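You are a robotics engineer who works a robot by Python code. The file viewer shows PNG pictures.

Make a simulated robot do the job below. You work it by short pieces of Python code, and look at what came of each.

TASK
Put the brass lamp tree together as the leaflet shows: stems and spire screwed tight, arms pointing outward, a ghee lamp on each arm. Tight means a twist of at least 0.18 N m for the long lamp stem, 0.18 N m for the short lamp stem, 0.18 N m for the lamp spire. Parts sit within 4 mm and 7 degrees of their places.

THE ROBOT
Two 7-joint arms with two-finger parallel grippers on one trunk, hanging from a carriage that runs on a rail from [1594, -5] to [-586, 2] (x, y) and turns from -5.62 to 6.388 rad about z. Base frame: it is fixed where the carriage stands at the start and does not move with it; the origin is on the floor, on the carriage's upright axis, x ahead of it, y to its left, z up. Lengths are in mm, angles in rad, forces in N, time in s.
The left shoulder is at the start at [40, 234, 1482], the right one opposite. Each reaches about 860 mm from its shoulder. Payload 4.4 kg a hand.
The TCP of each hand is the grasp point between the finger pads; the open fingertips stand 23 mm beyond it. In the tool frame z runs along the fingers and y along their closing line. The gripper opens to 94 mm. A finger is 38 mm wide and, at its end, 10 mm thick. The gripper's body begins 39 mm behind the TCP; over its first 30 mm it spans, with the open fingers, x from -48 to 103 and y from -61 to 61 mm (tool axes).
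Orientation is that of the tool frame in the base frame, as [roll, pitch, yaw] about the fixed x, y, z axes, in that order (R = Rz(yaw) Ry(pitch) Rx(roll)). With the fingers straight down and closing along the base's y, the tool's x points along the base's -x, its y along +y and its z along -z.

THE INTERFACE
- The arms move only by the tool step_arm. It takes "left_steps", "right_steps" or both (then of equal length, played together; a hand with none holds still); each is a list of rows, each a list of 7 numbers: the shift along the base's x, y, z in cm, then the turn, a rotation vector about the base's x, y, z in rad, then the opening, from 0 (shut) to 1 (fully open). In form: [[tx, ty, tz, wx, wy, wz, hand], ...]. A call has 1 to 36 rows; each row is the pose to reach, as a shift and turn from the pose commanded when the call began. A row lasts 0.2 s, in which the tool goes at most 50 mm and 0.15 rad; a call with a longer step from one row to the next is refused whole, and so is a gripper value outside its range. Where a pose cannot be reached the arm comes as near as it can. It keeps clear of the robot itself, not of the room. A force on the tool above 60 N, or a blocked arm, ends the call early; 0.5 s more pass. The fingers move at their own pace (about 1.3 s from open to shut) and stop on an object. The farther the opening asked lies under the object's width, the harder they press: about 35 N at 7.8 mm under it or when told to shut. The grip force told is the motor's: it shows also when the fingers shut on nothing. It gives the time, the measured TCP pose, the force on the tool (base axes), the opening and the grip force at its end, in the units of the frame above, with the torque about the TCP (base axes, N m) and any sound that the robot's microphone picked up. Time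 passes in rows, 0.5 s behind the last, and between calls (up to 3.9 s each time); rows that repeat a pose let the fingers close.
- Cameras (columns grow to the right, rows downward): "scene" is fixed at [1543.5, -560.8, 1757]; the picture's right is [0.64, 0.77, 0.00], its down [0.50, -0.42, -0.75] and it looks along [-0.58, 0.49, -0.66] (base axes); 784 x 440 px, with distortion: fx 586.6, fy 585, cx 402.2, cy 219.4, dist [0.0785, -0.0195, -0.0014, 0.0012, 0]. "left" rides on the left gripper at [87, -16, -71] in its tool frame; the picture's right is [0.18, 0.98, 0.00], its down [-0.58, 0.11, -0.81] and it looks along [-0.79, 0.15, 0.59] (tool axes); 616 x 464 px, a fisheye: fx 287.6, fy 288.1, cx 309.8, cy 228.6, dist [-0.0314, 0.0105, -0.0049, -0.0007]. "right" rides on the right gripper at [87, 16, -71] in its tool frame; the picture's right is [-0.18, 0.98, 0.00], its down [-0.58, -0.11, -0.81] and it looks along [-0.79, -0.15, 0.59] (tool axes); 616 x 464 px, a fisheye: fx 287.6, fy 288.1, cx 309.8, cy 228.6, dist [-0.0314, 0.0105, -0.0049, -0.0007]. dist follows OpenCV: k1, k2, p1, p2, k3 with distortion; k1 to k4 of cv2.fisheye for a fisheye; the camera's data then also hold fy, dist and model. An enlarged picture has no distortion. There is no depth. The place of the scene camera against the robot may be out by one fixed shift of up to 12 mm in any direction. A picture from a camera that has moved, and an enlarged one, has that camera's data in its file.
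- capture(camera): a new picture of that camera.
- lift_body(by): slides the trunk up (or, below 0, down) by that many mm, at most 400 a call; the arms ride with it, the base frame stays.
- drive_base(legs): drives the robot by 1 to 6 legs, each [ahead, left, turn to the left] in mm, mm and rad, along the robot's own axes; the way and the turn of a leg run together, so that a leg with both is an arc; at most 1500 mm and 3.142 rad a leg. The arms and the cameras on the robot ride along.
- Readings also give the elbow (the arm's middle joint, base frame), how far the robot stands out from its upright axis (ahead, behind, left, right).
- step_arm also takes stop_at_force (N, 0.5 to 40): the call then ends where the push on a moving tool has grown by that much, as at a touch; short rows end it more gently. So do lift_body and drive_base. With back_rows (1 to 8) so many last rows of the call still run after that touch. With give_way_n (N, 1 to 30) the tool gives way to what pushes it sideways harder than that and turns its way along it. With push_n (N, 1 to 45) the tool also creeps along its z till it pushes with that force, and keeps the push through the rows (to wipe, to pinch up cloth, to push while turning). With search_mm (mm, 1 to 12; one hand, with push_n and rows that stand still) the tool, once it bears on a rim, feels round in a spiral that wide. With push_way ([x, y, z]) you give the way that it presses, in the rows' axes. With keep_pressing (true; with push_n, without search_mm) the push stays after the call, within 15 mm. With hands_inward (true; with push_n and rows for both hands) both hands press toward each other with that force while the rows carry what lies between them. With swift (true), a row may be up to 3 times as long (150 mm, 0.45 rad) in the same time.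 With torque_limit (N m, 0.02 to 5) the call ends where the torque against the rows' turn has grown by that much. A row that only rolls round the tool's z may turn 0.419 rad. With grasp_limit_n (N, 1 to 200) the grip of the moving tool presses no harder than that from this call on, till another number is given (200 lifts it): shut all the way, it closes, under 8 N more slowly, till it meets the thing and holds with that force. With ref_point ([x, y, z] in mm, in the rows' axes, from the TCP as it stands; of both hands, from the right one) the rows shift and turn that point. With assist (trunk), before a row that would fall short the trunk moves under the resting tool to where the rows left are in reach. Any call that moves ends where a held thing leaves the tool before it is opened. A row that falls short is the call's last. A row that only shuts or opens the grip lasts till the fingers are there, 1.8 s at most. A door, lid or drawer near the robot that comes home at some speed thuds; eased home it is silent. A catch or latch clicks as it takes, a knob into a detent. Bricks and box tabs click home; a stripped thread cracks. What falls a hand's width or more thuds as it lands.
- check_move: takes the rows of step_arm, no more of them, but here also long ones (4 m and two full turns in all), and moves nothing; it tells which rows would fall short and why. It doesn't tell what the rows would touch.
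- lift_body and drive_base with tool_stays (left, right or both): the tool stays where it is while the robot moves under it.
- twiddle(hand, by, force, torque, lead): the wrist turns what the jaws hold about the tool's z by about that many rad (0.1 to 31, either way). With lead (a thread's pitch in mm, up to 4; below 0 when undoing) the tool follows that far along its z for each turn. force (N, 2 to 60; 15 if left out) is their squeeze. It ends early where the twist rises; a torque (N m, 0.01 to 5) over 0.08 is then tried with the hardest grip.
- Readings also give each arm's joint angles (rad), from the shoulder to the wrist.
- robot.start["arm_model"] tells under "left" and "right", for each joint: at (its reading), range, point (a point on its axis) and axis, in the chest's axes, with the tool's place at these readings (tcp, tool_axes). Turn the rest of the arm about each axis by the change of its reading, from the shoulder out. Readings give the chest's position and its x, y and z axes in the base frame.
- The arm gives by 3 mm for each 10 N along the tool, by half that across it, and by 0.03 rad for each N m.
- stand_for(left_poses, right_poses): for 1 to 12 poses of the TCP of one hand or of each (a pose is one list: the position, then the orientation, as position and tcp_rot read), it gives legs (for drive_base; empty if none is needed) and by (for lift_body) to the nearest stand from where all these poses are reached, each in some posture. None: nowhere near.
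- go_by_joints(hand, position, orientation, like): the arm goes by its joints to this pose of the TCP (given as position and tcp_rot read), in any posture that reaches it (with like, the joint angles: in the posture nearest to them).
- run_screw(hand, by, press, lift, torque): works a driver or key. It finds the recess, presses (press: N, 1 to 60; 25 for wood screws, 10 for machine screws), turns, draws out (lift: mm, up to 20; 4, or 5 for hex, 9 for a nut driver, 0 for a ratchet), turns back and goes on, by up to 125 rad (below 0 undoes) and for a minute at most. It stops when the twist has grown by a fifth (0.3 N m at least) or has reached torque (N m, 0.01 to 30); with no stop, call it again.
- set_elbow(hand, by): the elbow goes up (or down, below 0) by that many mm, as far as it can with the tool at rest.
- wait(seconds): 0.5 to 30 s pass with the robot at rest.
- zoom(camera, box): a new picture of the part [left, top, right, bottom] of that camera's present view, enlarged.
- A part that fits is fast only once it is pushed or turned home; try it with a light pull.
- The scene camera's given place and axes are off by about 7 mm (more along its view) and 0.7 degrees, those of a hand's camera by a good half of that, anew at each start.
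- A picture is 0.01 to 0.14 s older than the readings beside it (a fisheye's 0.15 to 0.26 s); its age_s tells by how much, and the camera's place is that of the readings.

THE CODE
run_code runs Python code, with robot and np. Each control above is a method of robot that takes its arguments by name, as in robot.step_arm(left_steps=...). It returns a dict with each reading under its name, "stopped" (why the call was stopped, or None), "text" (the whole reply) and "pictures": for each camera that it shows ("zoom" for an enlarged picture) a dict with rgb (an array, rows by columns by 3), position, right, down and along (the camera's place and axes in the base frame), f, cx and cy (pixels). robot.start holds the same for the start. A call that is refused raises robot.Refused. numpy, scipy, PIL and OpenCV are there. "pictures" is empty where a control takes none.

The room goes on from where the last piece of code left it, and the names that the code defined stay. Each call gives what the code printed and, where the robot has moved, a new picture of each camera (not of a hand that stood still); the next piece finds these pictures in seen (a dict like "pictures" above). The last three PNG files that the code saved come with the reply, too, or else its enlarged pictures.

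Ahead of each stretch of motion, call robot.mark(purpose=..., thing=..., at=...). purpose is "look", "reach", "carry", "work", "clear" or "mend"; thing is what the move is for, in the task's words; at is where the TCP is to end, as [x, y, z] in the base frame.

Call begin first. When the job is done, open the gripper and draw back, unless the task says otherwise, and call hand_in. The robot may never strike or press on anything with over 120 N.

Request:
begin()

```text
The code runs in /workdir/runs/start0.
t: 0.0
left_position: [432.0, 299.0, 1088.1]
left_tcp_rot: [3.142, 0.001, 3.141]
left_force: [0.6, -0.2, -0.1]
left_torque: [-0.03, 0.01, 0.02]
left_gripper_width: 93.9
left_gripper_force: 0.0
left_joint angles: [0.169, 0.339, -0.105, 1.897, 0.387, -2.009, 0.223]
left_elbow: [131.4, 352.5, 1139.1]
right_position: [533.8, -115.7, 1013.2]
right_tcp_rot: [-3.14, 0.0, -3.14]
right_force: [0.5, -0.2, 0.7]
right_torque: [0.0, 0.01, 0.02]
right_gripper_width: 93.9
right_gripper_force: 0.1
right_joint angles: [0.597, 0.244, -0.803, 1.316, 0.574, -1.607, 0.663]
right_elbow: [263.8, -304.3, 1188.1]
trunk travel left (down, up): [-619.0, 151.0]
robot x, y, heading: [1.9, -1.0, -0.003]
stands out: [587.0, 94.0, 424.0, 386.0]
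chest position: [0.5, -0.8, 1482.0]
chest axes: [[1.0, 0.0, 0.0], [0.0, 1.0, 0.0], [0.0, 0.0, 1.0]]
at 0 s; pictures: scene, right, left
```

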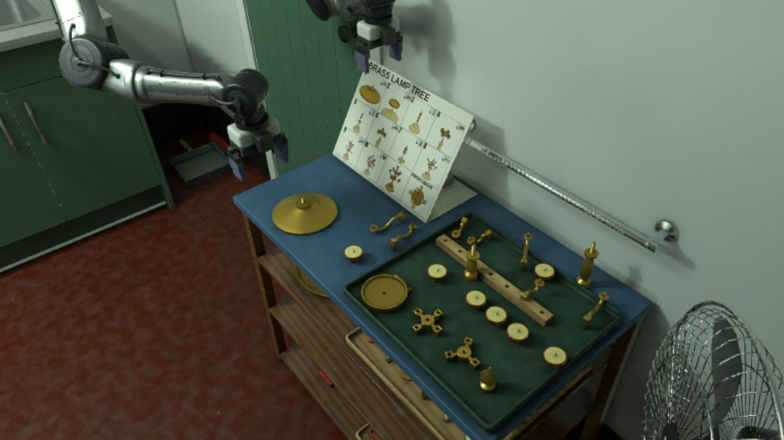

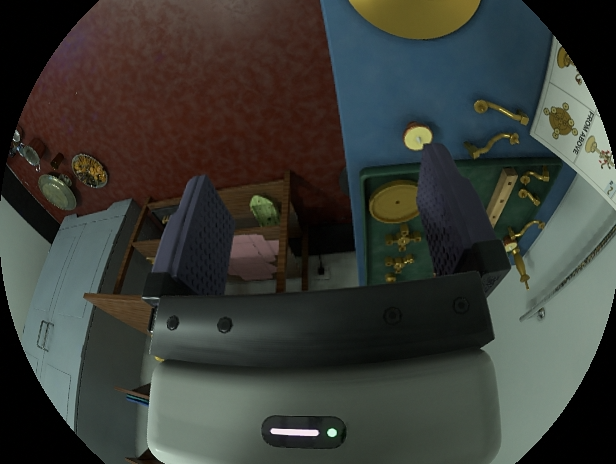

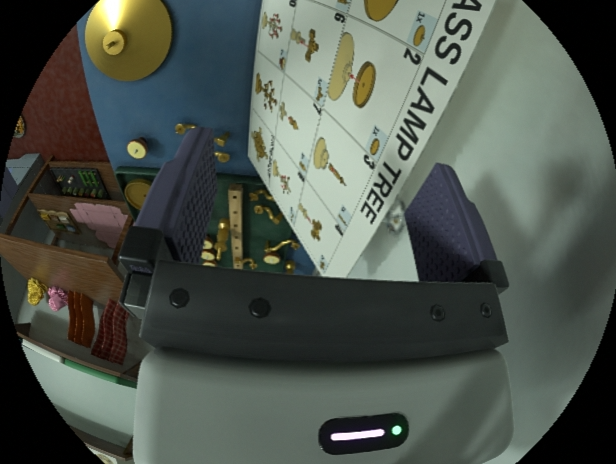

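```python
from PIL import Image
import json
def save(p,name):
    Image.fromarray(p['rgb']).save(name)
print(robot.start.keys())
for k,v in robot.start['pictures'].items():
    print(k,{a:(b if a!='rgb' else b.shape) for a,b in v.items()})
print(robot.start['arm_model'])
r=robot.zoom(camera='scene',box=[325,55,485,225]); save(r['pictures']['zoom'],'a.png'); print(r['text'])
print({a:(b if a!='rgb' else b.shape) for a,b in r['pictures']['zoom'].items()})
r=robot.zoom(camera='scene',box=[330,200,640,440]); save(r['pictures']['zoom'],'b.png')
r=robot.zoom(camera='left',box=[230,0,500,290]); save(r['pictures']['zoom'],'c.png')
```

```text
dict_keys(['stopped', 'text', 't', 'left_position', 'left_tcp_rot', 'left_force', 'left_torque', 'left_gripper_width', 'left_gripper_force', 'left_joint angles', 'left_elbow', 'right_position', 'right_tcp_rot', 'right_force', 'right_torque', 'right_gripper_width', 'right_gripper_force', 'right_joint angles', 'right_elbow', 'trunk travel left (down, up)', 'robot x, y, heading', 'stands out', 'chest position', 'chest axes', 'pictures', 'arm_model'])
scene {'position': array([1543.5, -560.8, 1757. ]), 'right': array([0.6431, 0.7658, 0.    ]), 'down': array([ 0.5027, -0.4221, -0.7544]), 'along': array([-0.5777,  0.4852, -0.6564]), 'f': 586.6, 'cx': 402.2, 'cy': 219.4, 'fy': 585.0, 'dist': array([ 0.0785, -0.0195, -0.0014,  0.0012,  0.    ]), 'model': 'radial', 'age_s': 0.036, 'rgb': (440, 784, 3)}
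right {'position': array([ 445.8,  -99.5, 1084.6]), 'right': array([ 0.1841,  0.9829, -0.0015]), 'down': array([ 0.5805, -0.1076,  0.8071]), 'along': array([ 0.7932, -0.1495, -0.5904]), 'f': 287.6, 'cx': 309.8, 'cy': 228.6, 'fy': 288.1, 'dist': array([-0.0314,  0.0105, -0.0049, -0.0007]), 'model': 'fisheye', 'age_s': 0.218, 'rgb': (464, 616, 3)}
left {'position': array([ 346.8,  283.1, 1159.9]), 'right': array([-1.839e-01,  9.829e-01, -4.000e-04]), 'down': array([0.5815, 0.1091, 0.8062]), 'along': array([ 0.7925,  0.1481, -0.5916]), 'f': 287.6, 'cx': 309.8, 'cy': 228.6, 'fy': 288.1, 'dist': array([-0.0314,  0.0105, -0.0049, -0.0007]), 'model': 'fisheye', 'age_s': 0.206, 'rgb': (464, 616, 3)}
{'left': {'at': [0.16965, 0.33807, -0.10542, 1.89682, 0.38834, -2.00922, 0.22305], 'range': [[-1.15192, 2.96706], [-0.40143, 2.56563], [-2.56563, 2.56563], [0.03491, 2.51327], [-2.86234, 2.86234], [-2.00713, 2.00713], [-3.00197, 3.00197]], 'point': [[40.0, 161.4, 0.0], [40.0, 234.3, 0.0], [57.9, 271.6, -104.5], [130.5, 355.4, -344.0], [237.1, 343.4, -326.0], [432.5, 299.1, -232.1], [432.5, 299.1, -287.1]], 'axis': [[0.0, -1.0, 0.0], [0.9856, 0.0, 0.1689], [-0.1593, -0.3316, 0.9299], [-0.048, -0.9382, -0.3428], [-0.8831, 0.2002, -0.4244], [-0.2212, -0.9752, 0.0], [0.0001, 0.0, 1.0]], 'slides': [False, False, False, False, False, False, False], 'tcp': [432.5, 299.1, -394.1], 'tool_axes': [[-1.0, 0.0, 0.0001], [0.0, 1.0, 0.0], [-0.0001, 0.0, -1.0]]}, 'right': {'at': [0.59603, 0.24452, -0.80338, 1.3165, 0.57386, -1.60658, 0.6627], 'range': [[-1.15192, 2.96706], [-0.40143, 2.56563], [-2.56563, 2.56563], [0.03491, 2.51327], [-2.86234, 2.86234], [-2.00713, 2.00713], [-3.00197, 3.00197]], 'point': [[40.0, -161.4, 0.0], [40.0, -234.4, 0.0], [101.2, -261.5, -90.2], [265.0, -303.2, -293.0], [358.3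, -251.9, -315.5], [532.6, -115.8, -307.6], [532.6, -115.8, -362.6]], 'axis': [[0.0, -1.0, 0.0], [-0.8276, 0.0, -0.5614], [0.5447, -0.242, -0.803], [0.5013, -0.6736, 0.5431], [0.7877, 0.615, 0.0357], [0.6154, -0.7882, 0.0006], [0.0003, -0.0006, -1.0]], 'slides': [False, False, False, False, False, False, False], 'tcp': [532.7, -115.9, -469.6], 'tool_axes': [[-1.0, -0.0001, -0.0003], [-0.0001, 1.0, -0.0006], [0.0003, -0.0006, -1.0]]}}
2.62 times; it has an f, cx and cy of its own
{'position': array([1543.5, -560.8, 1757. ]), 'right': array([0.6431, 0.7658, 0.    ]), 'down': array([ 0.5027, -0.4221, -0.7544]), 'along': array([-0.5777,  0.4852, -0.6564]), 'f': 1536.6, 'cx': 384.8, 'cy': 428.5, 'age_s': 0.036, 'rgb': (443, 784, 3)}
at 0 s; pictures: a.png, b.png, c.png
```

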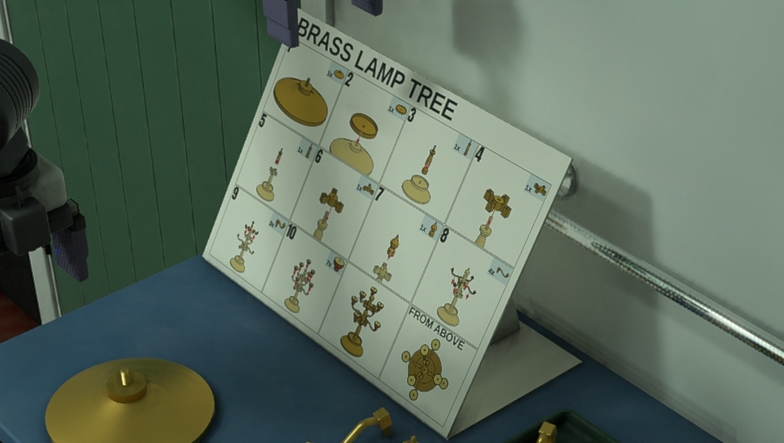

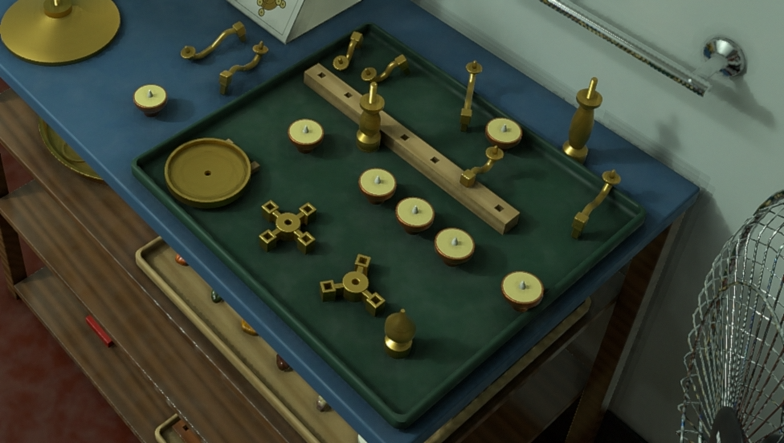

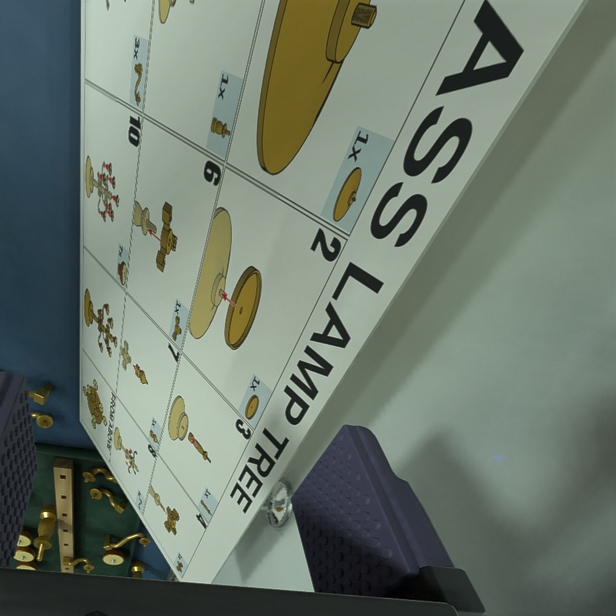

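```python
def Z(cam,box,name=None):
    r=robot.zoom(camera=cam,box=box); p=r['pictures']['zoom']
    if name: save(p,name)
    return p
def big(p,name,s=2):
    im=Image.fromarray(p['rgb']); im=im.resize((im.width*s,im.height*s),Image.LANCZOS); im.save(name)
big(Z('scene',[345,72,465,140]),'a.png')
big(Z('scene',[330,120,450,187]),'b.png')
big(Z('scene',[350,150,470,217]),'c.png')
```

```text
at 0 s; pictures: a.png, b.png, c.png
```

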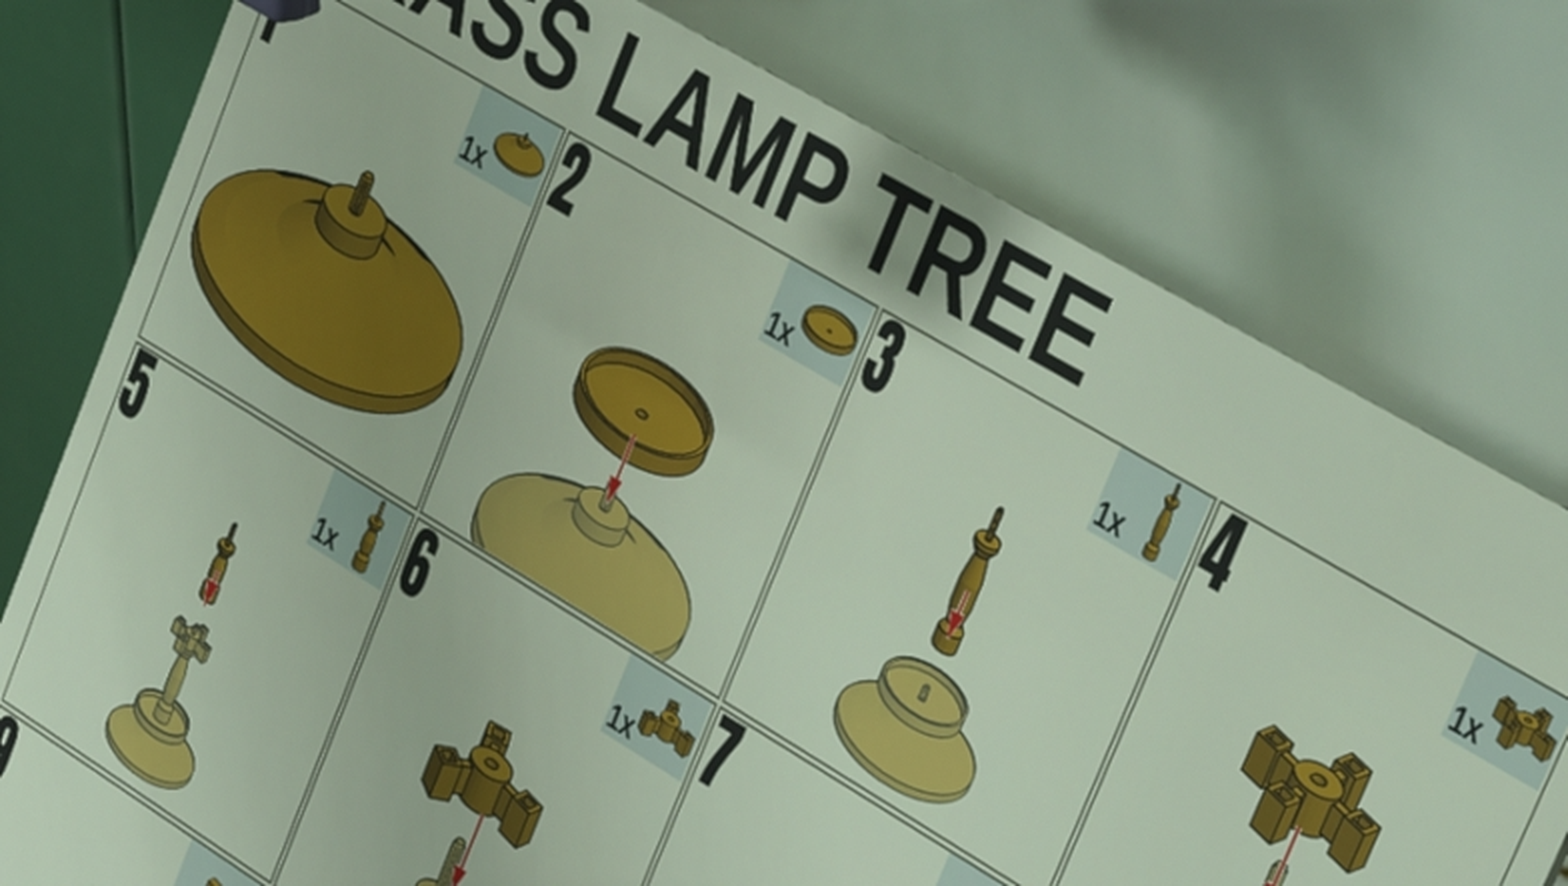

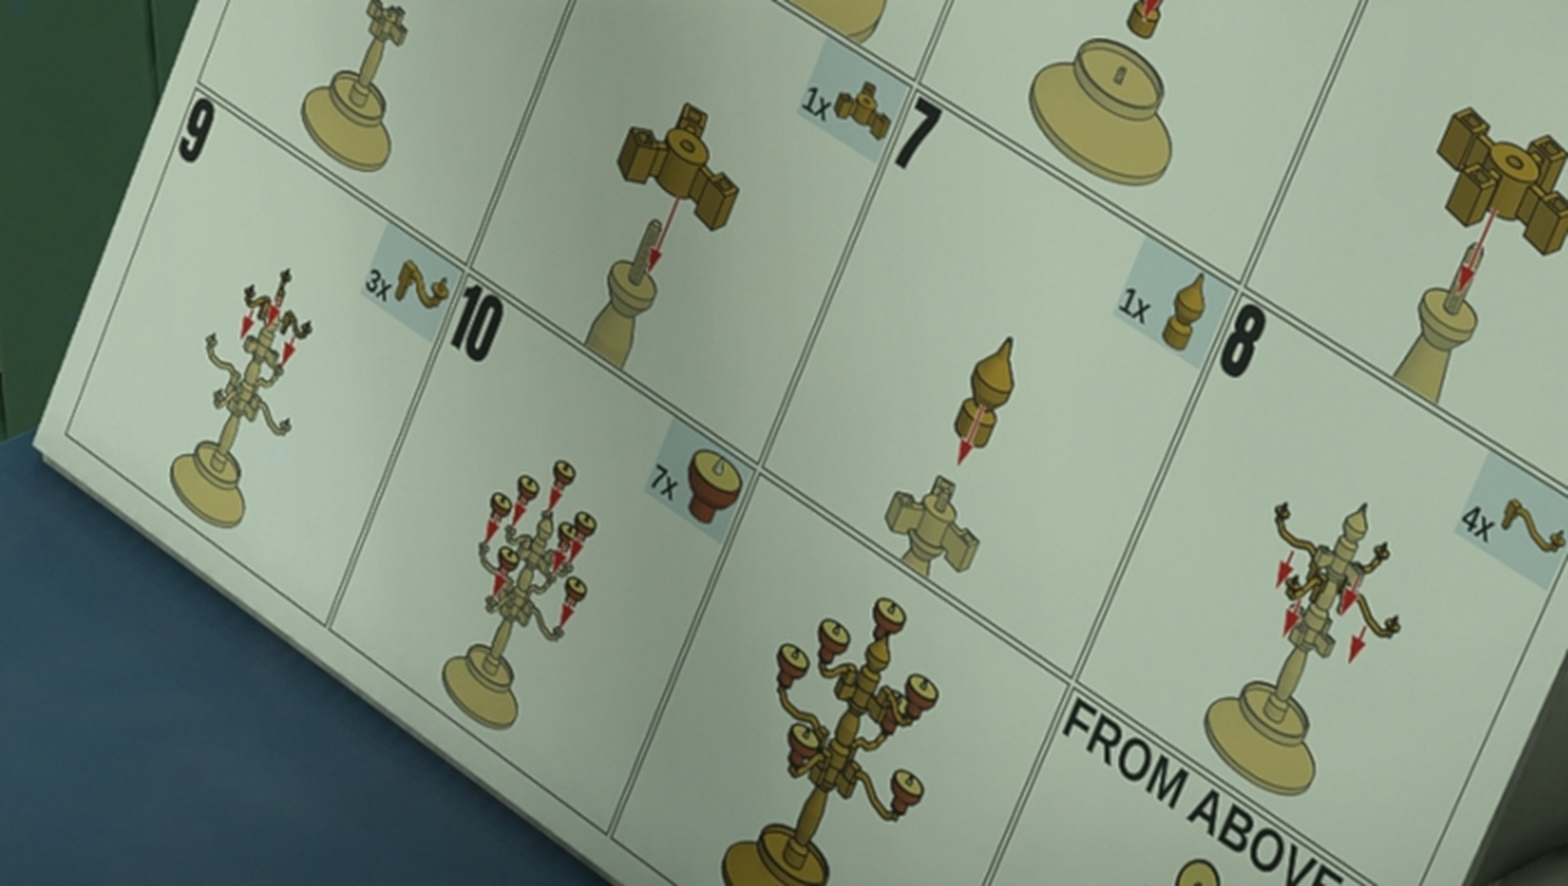

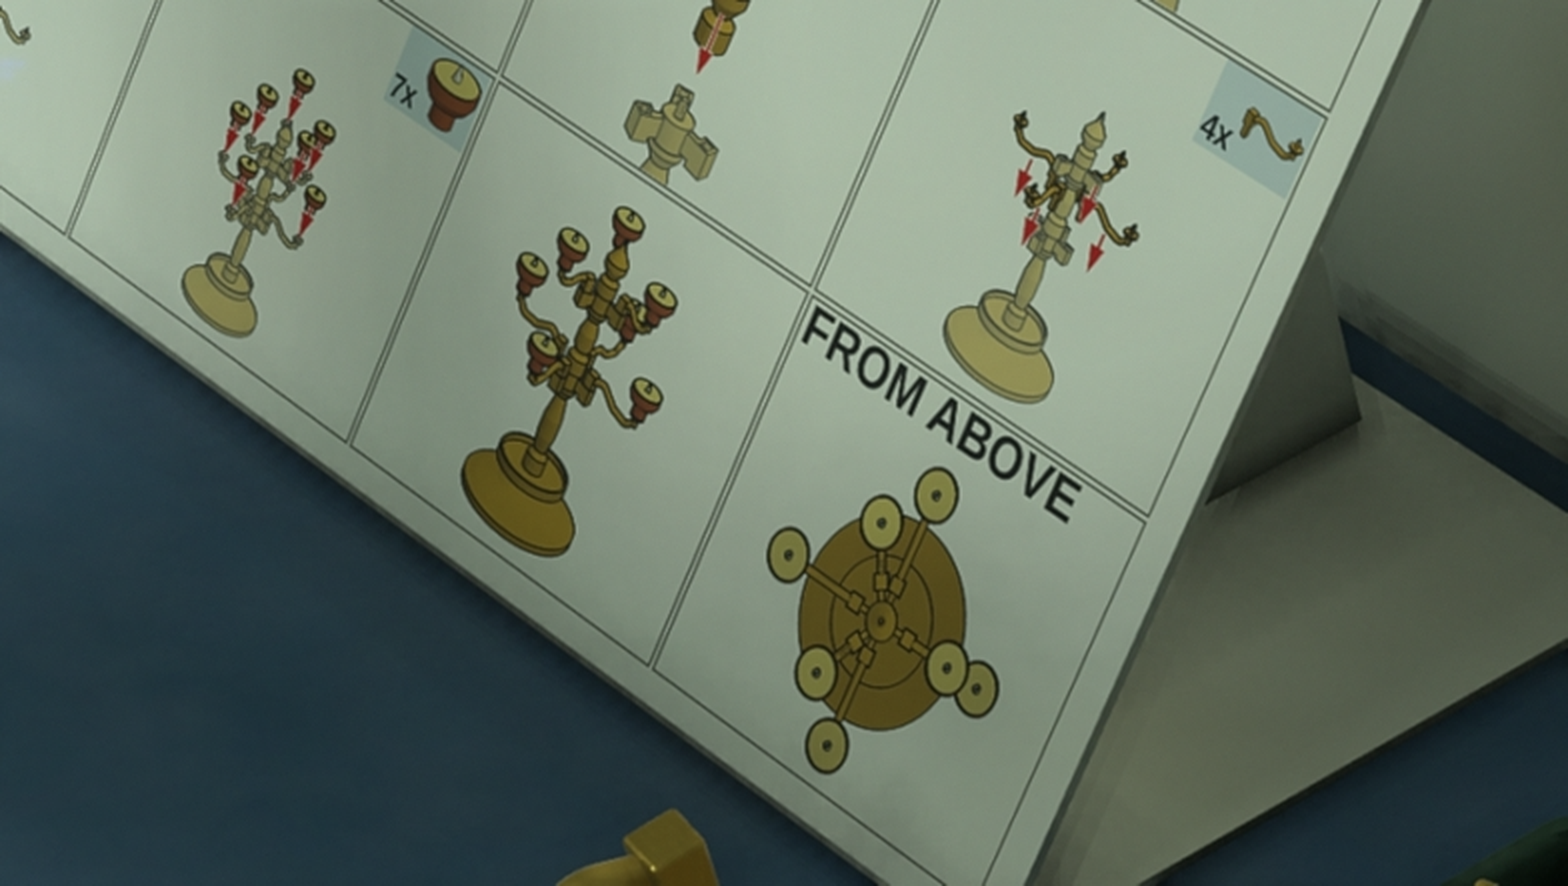

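```python
zs={}
zs['A']=Z('scene',[260,175,430,271]); big(zs['A'],'a.png')
zs['B']=Z('scene',[420,205,550,278]); big(zs['B'],'b.png')
zs['C']=Z('scene',[490,232,640,332]); big(zs['C'],'c.png')
```

```text
at 0 s; pictures: a.png, b.png, c.png
```

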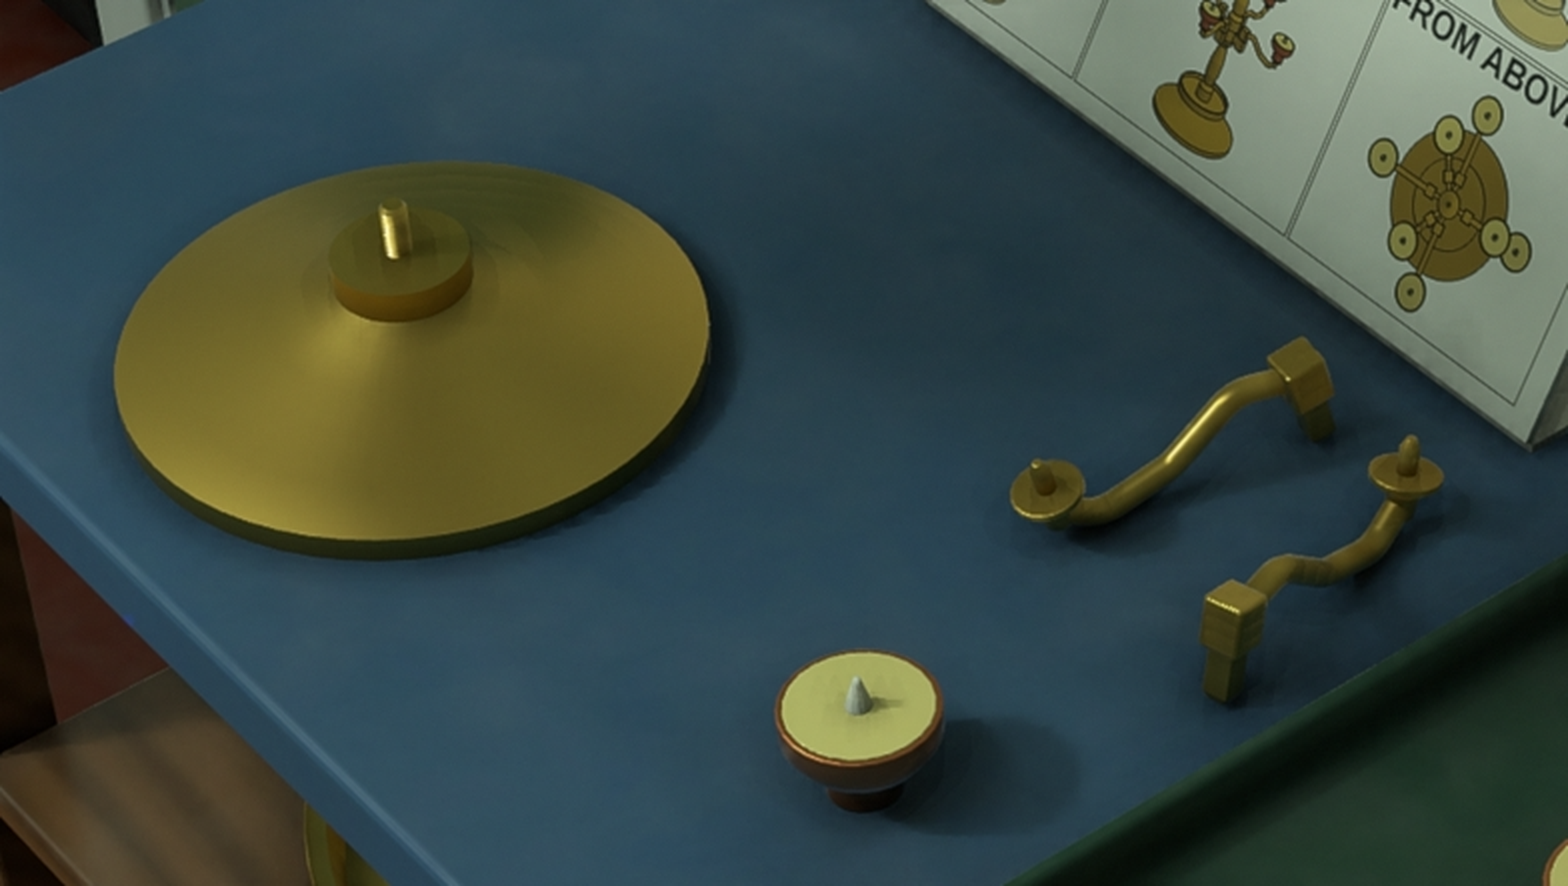

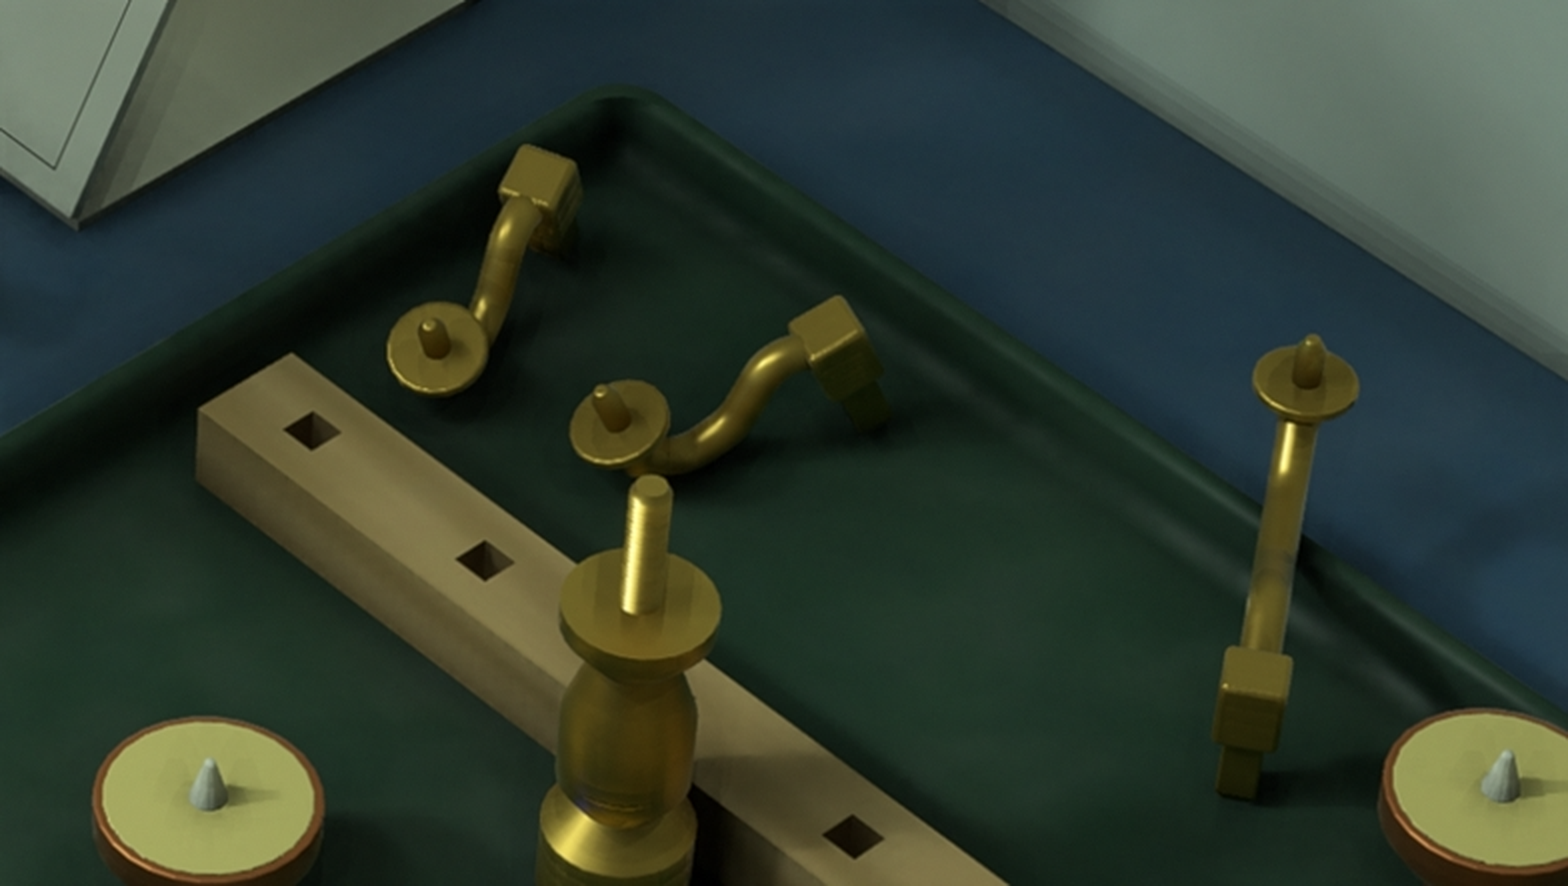

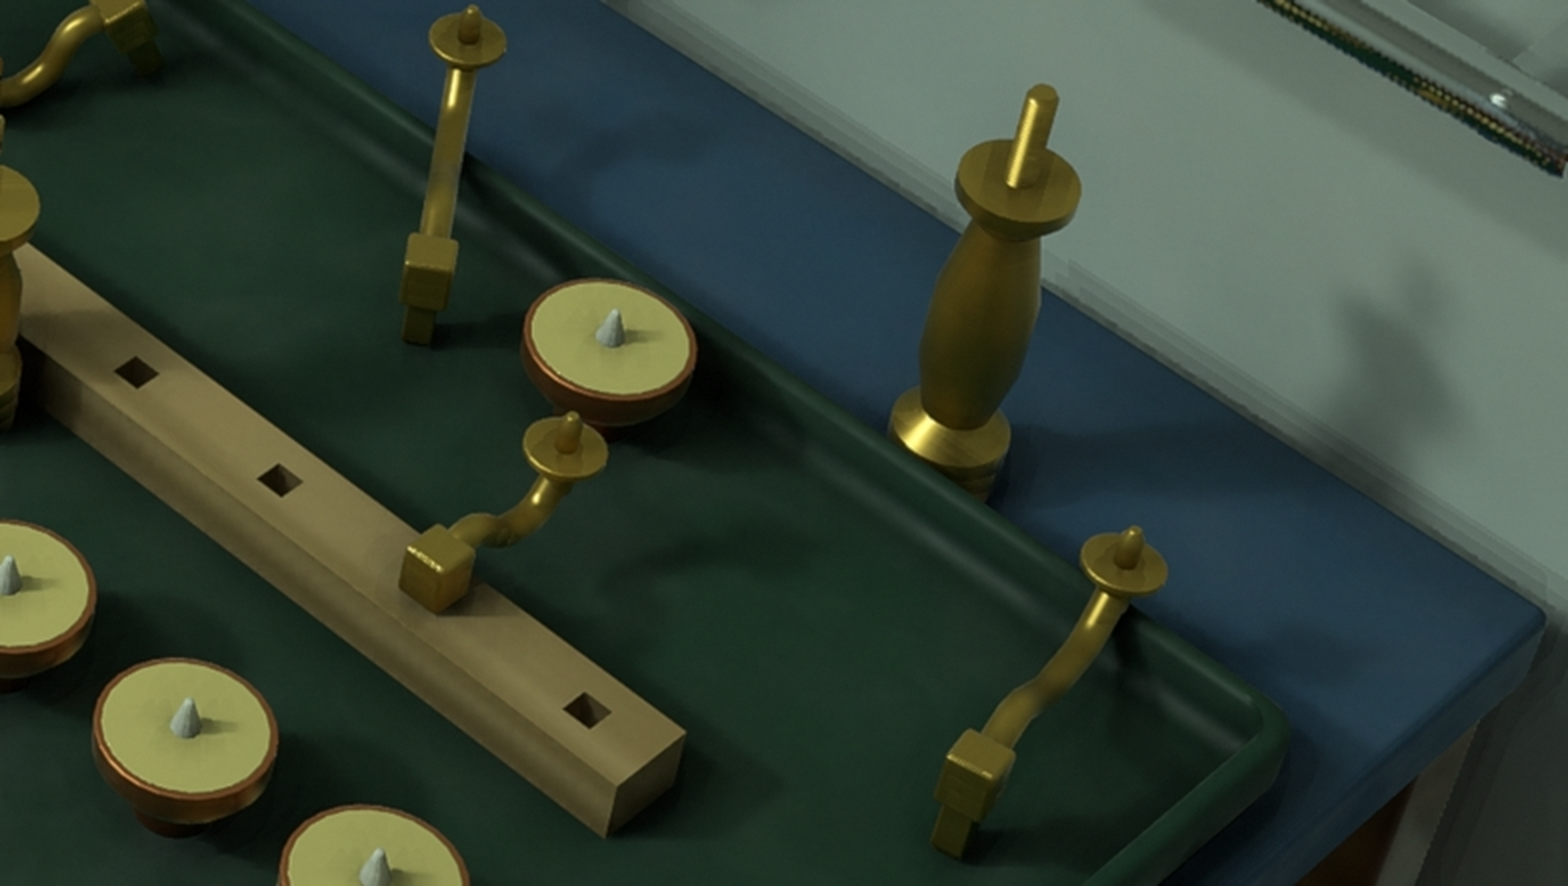

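```python
zs['D']=Z('scene',[345,262,475,342]); big(zs['D'],'a.png')
zs['E']=Z('scene',[405,305,555,400]); big(zs['E'],'b.png')
zs['F']=Z('right',[360,60,560,270]); big(zs['F'],'c.png')
```

```text
at 0 s; pictures: a.png, b.png, c.png
```

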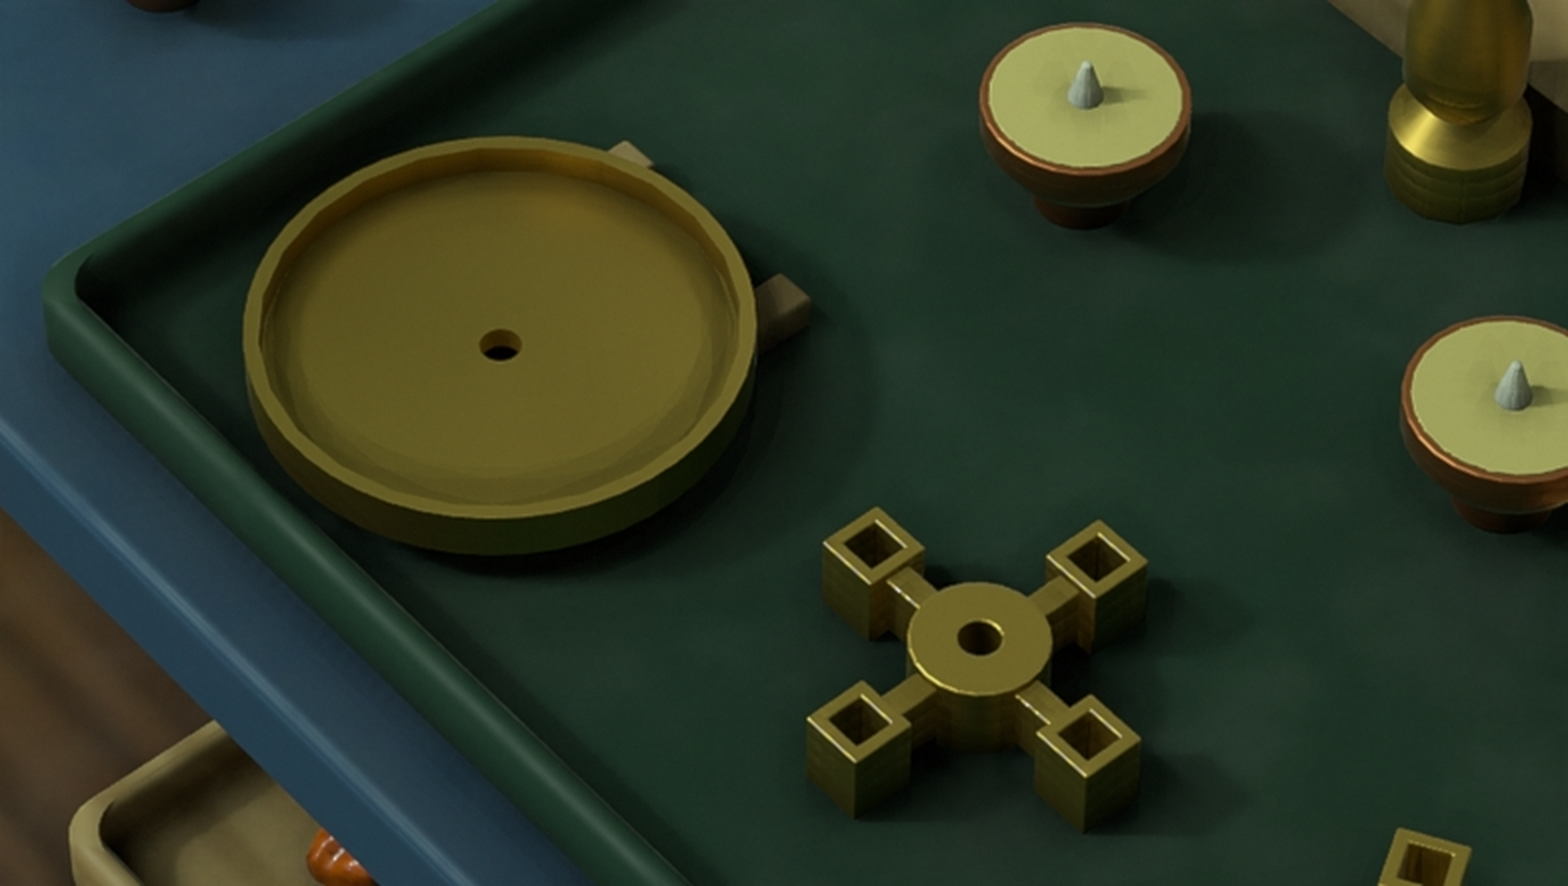

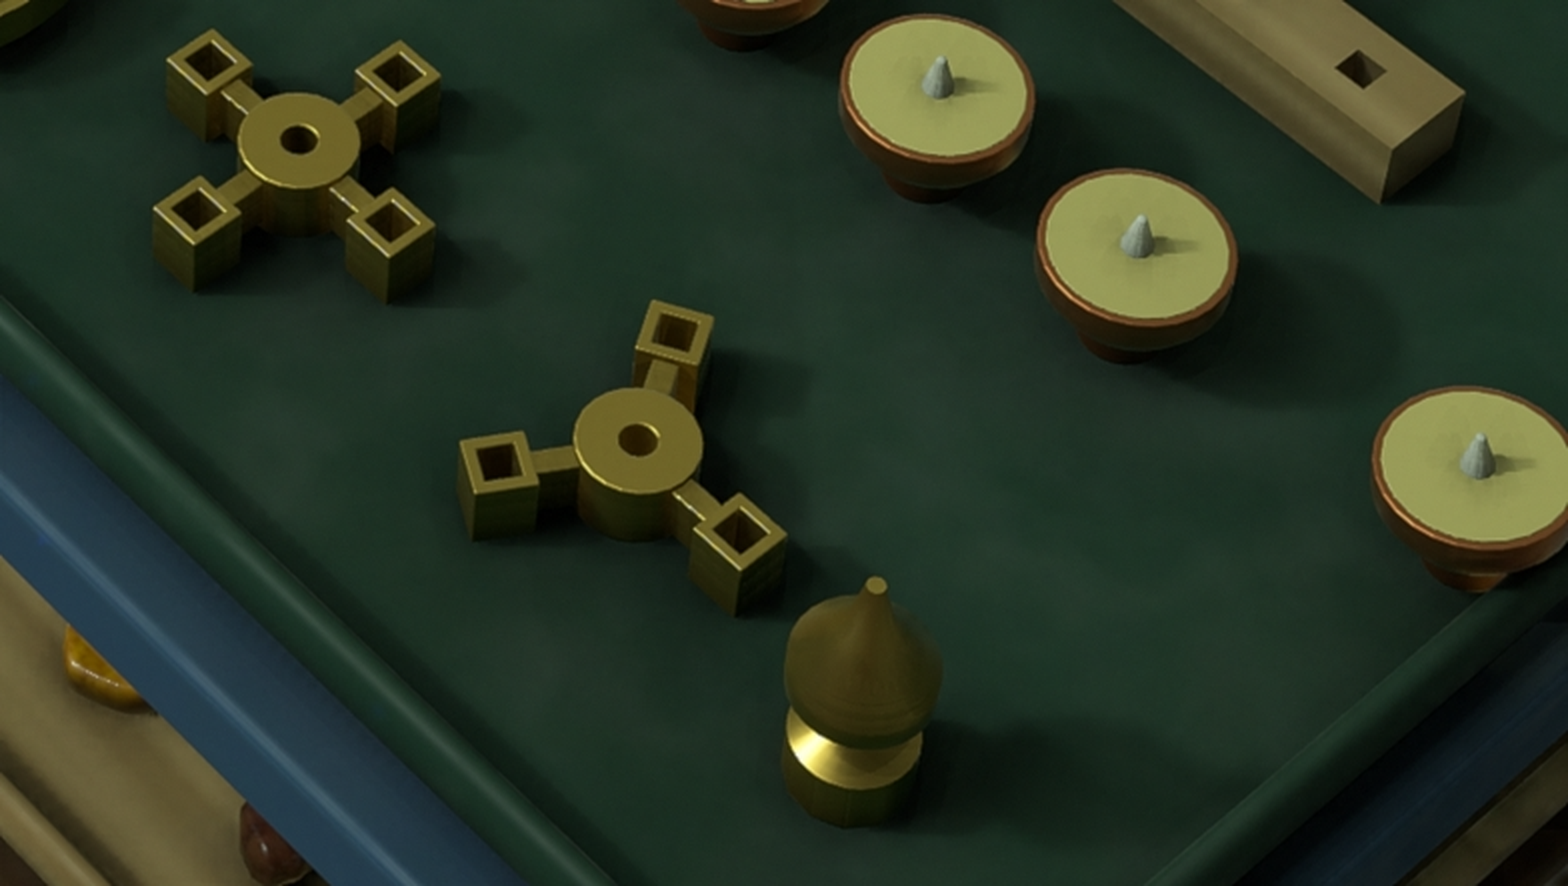

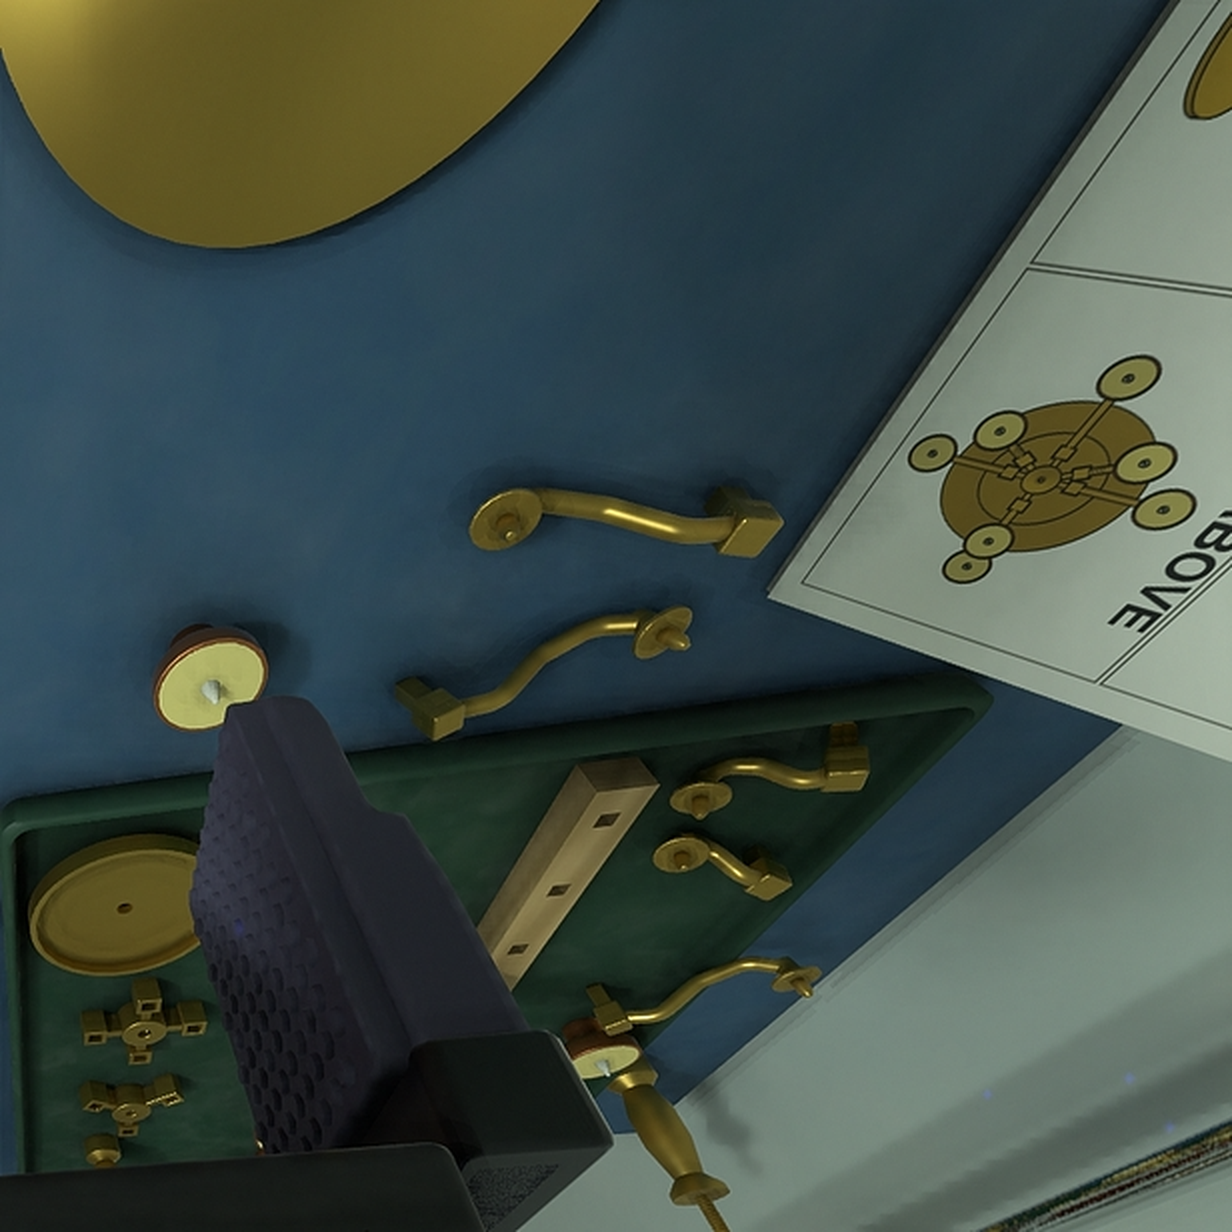

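```python
import cv2
from scipy.spatial.transform import Rotation as Rot
from scipy.optimize import least_squares
np.set_printoptions(precision=2,suppress=True,linewidth=160)
def camR(p): return np.array([p['right'],p['down'],p['along']],float)
def ray(p,u,v):
    fx=p['f']; fy=p.get('fy',fx) or fx
    K=np.array([[fx,0,p['cx']],[0,fy,p['cy']],[0,0,1.]])
    m=p.get('model')
    if m=='fisheye':
        x=(u-p['cx'])/fx; y=(v-p['cy'])/fy; td=np.hypot(x,y); th=td; k=p['dist']
        for _ in range(20): th=td/(1+k[0]*th**2+k[1]*th**4+k[2]*th**6+k[3]*th**8)
        d=np.array([x/td*np.sin(th),y/td*np.sin(th),np.cos(th)]) if td>1e-9 else np.array([0,0,1.])
    elif m=='radial':
        q=cv2.undistortPoints(np.array([[[u,v]]],float),K,np.array(p['dist'],float))[0,0]; d=np.array([q[0],q[1],1])
    else: d=np.array([(u-p['cx'])/fx,(v-p['cy'])/fy,1])
    d=camR(p).T@d
    return np.array(p['position'],float),d/np.linalg.norm(d)
def proj(p,P):
    P=np.asarray(P,float); q=(P-np.array(p['position']))@camR(p).T
    fx=p['f']; fy=p.get('fy',fx) or fx; m=p.get('model')
    if m=='fisheye':
        r=np.hypot(q[...,0],q[...,1])+1e-12; th=np.arctan2(r,q[...,2]); k=p['dist']
        td=th*(1+k[0]*th**2+k[1]*th**4+k[2]*th**6+k[3]*th**8); x=q[...,0]/r*td; y=q[...,1]/r*td
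    else:
        x=q[...,0]/q[...,2]; y=q[...,1]/q[...,2]
        if m=='radial':
            k1,k2,p1,p2,k3=p['dist']; r2=x*x+y*y; s=1+k1*r2+k2*r2*r2+k3*r2**3
            x,y=x*s+2*p1*x*y+p2*(r2+2*x*x), y*s+p1*(r2+2*y*y)+2*p2*x*y
    return np.stack([fx*x+p['cx'],fy*y+p['cy']],-1)
def onz(p,u,v,z):
    o,d=ray(p,u,v); return o+d*(z-o[2])/d[2]
def tri(rs):
    A=np.zeros((3,3)); b=np.zeros(3)
    for o,d in rs:
        M=np.eye(3)-np.outer(d,d); A+=M; b+=M@o
    X=np.linalg.solve(A,b)
    return X,[float(np.linalg.norm(np.cross(X-o,d))) for o,d in rs]
def b2(u,v): return ((u+.5)/2-.5,(v+.5)/2-.5)
zs['G']=Z('left',[70,0,240,170]); big(zs['G'],'a.png')
zs['H']=Z('left',[190,170,310,280]); big(zs['H'],'b.png')
zs['I']=Z('right',[470,150,570,300]); big(zs['I'],'c.png')
for k in zs: print(k,{a:(b if a!='rgb' else b.shape) for a,b in zs[k].items()})
```

```text
A {'position': array([1543.5, -560.8, 1757. ]), 'right': array([0.64, 0.77, 0.  ]), 'down': array([ 0.5 , -0.42, -0.75]), 'along': array([-0.58,  0.49, -0.66]), 'f': 2703.3, 'cx': 654.4, 'cy': 204.9, 'age_s': 0.036, 'rgb': (443, 784, 3)}
B {'position': array([1543.5, -560.8, 1757. ]), 'right': array([0.64, 0.77, 0.  ]), 'down': array([ 0.5 , -0.42, -0.75]), 'along': array([-0.58,  0.49, -0.66]), 'f': 3556.8, 'cx': -107.6, 'cy': 87.2, 'age_s': 0.036, 'rgb': (443, 784, 3)}
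C {'position': array([1543.5, -560.8, 1757. ]), 'right': array([0.64, 0.77, 0.  ]), 'down': array([ 0.5 , -0.42, -0.75]), 'along': array([-0.58,  0.49, -0.66]), 'f': 2605.2, 'cx': -323.0, 'cy': -56.2, 'age_s': 0.036, 'rgb': (443, 784, 3)}
D {'position': array([1543.5, -560.8, 1757. ]), 'right': array([0.64, 0.77, 0.  ]), 'down': array([ 0.5 , -0.42, -0.75]), 'along': array([-0.58,  0.49, -0.66]), 'f': 3252.6, 'cx': 349.1, 'cy': -236.5, 'age_s': 0.036, 'rgb': (443, 784, 3)}
E {'position': array([1543.5, -560.8, 1757. ]), 'right': array([0.64, 0.77, 0.  ]), 'down': array([ 0.5 , -0.42, -0.75]), 'along': array([-0.58,  0.49, -0.66]), 'f': 2744.6, 'cx': 30.7, 'cy': -399.1, 'age_s': 0.036, 'rgb': (443, 784, 3)}
F {'position': array([ 445.8,  -99.5, 1084.6]), 'right': array([ 0.18,  0.98, -0.  ]), 'down': array([ 0.58, -0.11,  0.81]), 'along': array([ 0.79, -0.15, -0.59]), 'f': 444.9, 'cx': -79.4, 'cy': 495.8, 'age_s': 0.218, 'rgb': (616, 616, 3)}
G {'position': array([ 346.8,  283.1, 1159.9]), 'right': array([-0.18,  0.98, -0.  ]), 'down': array([0.58, 0.11, 0.81]), 'along': array([ 0.79,  0.15, -0.59]), 'f': 318.6, 'cx': 683.1, 'cy': 683.1, 'age_s': 0.206, 'rgb': (616, 616, 3)}
H {'position': array([ 346.8,  283.1, 1159.9]), 'right': array([-0.18,  0.98, -0.  ]), 'down': array([0.58, 0.11, 0.81]), 'along': array([ 0.79,  0.15, -0.59]), 'f': 1358.0, 'cx': 614.6, 'cy': 326.9, 'age_s': 0.206, 'rgb': (616, 616, 3)}
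I {'position': array([ 445.8,  -99.5, 1084.6]), 'right': array([ 0.18,  0.98, -0.  ]), 'down': array([ 0.58, -0.11,  0.81]), 'along': array([ 0.79, -0.15, -0.59]), 'f': 770.9, 'cx': -472.2, 'cy': 324.0, 'age_s': 0.218, 'rgb': (616, 616, 3)}
at 0 s; pictures: a.png, b.png, c.png
```

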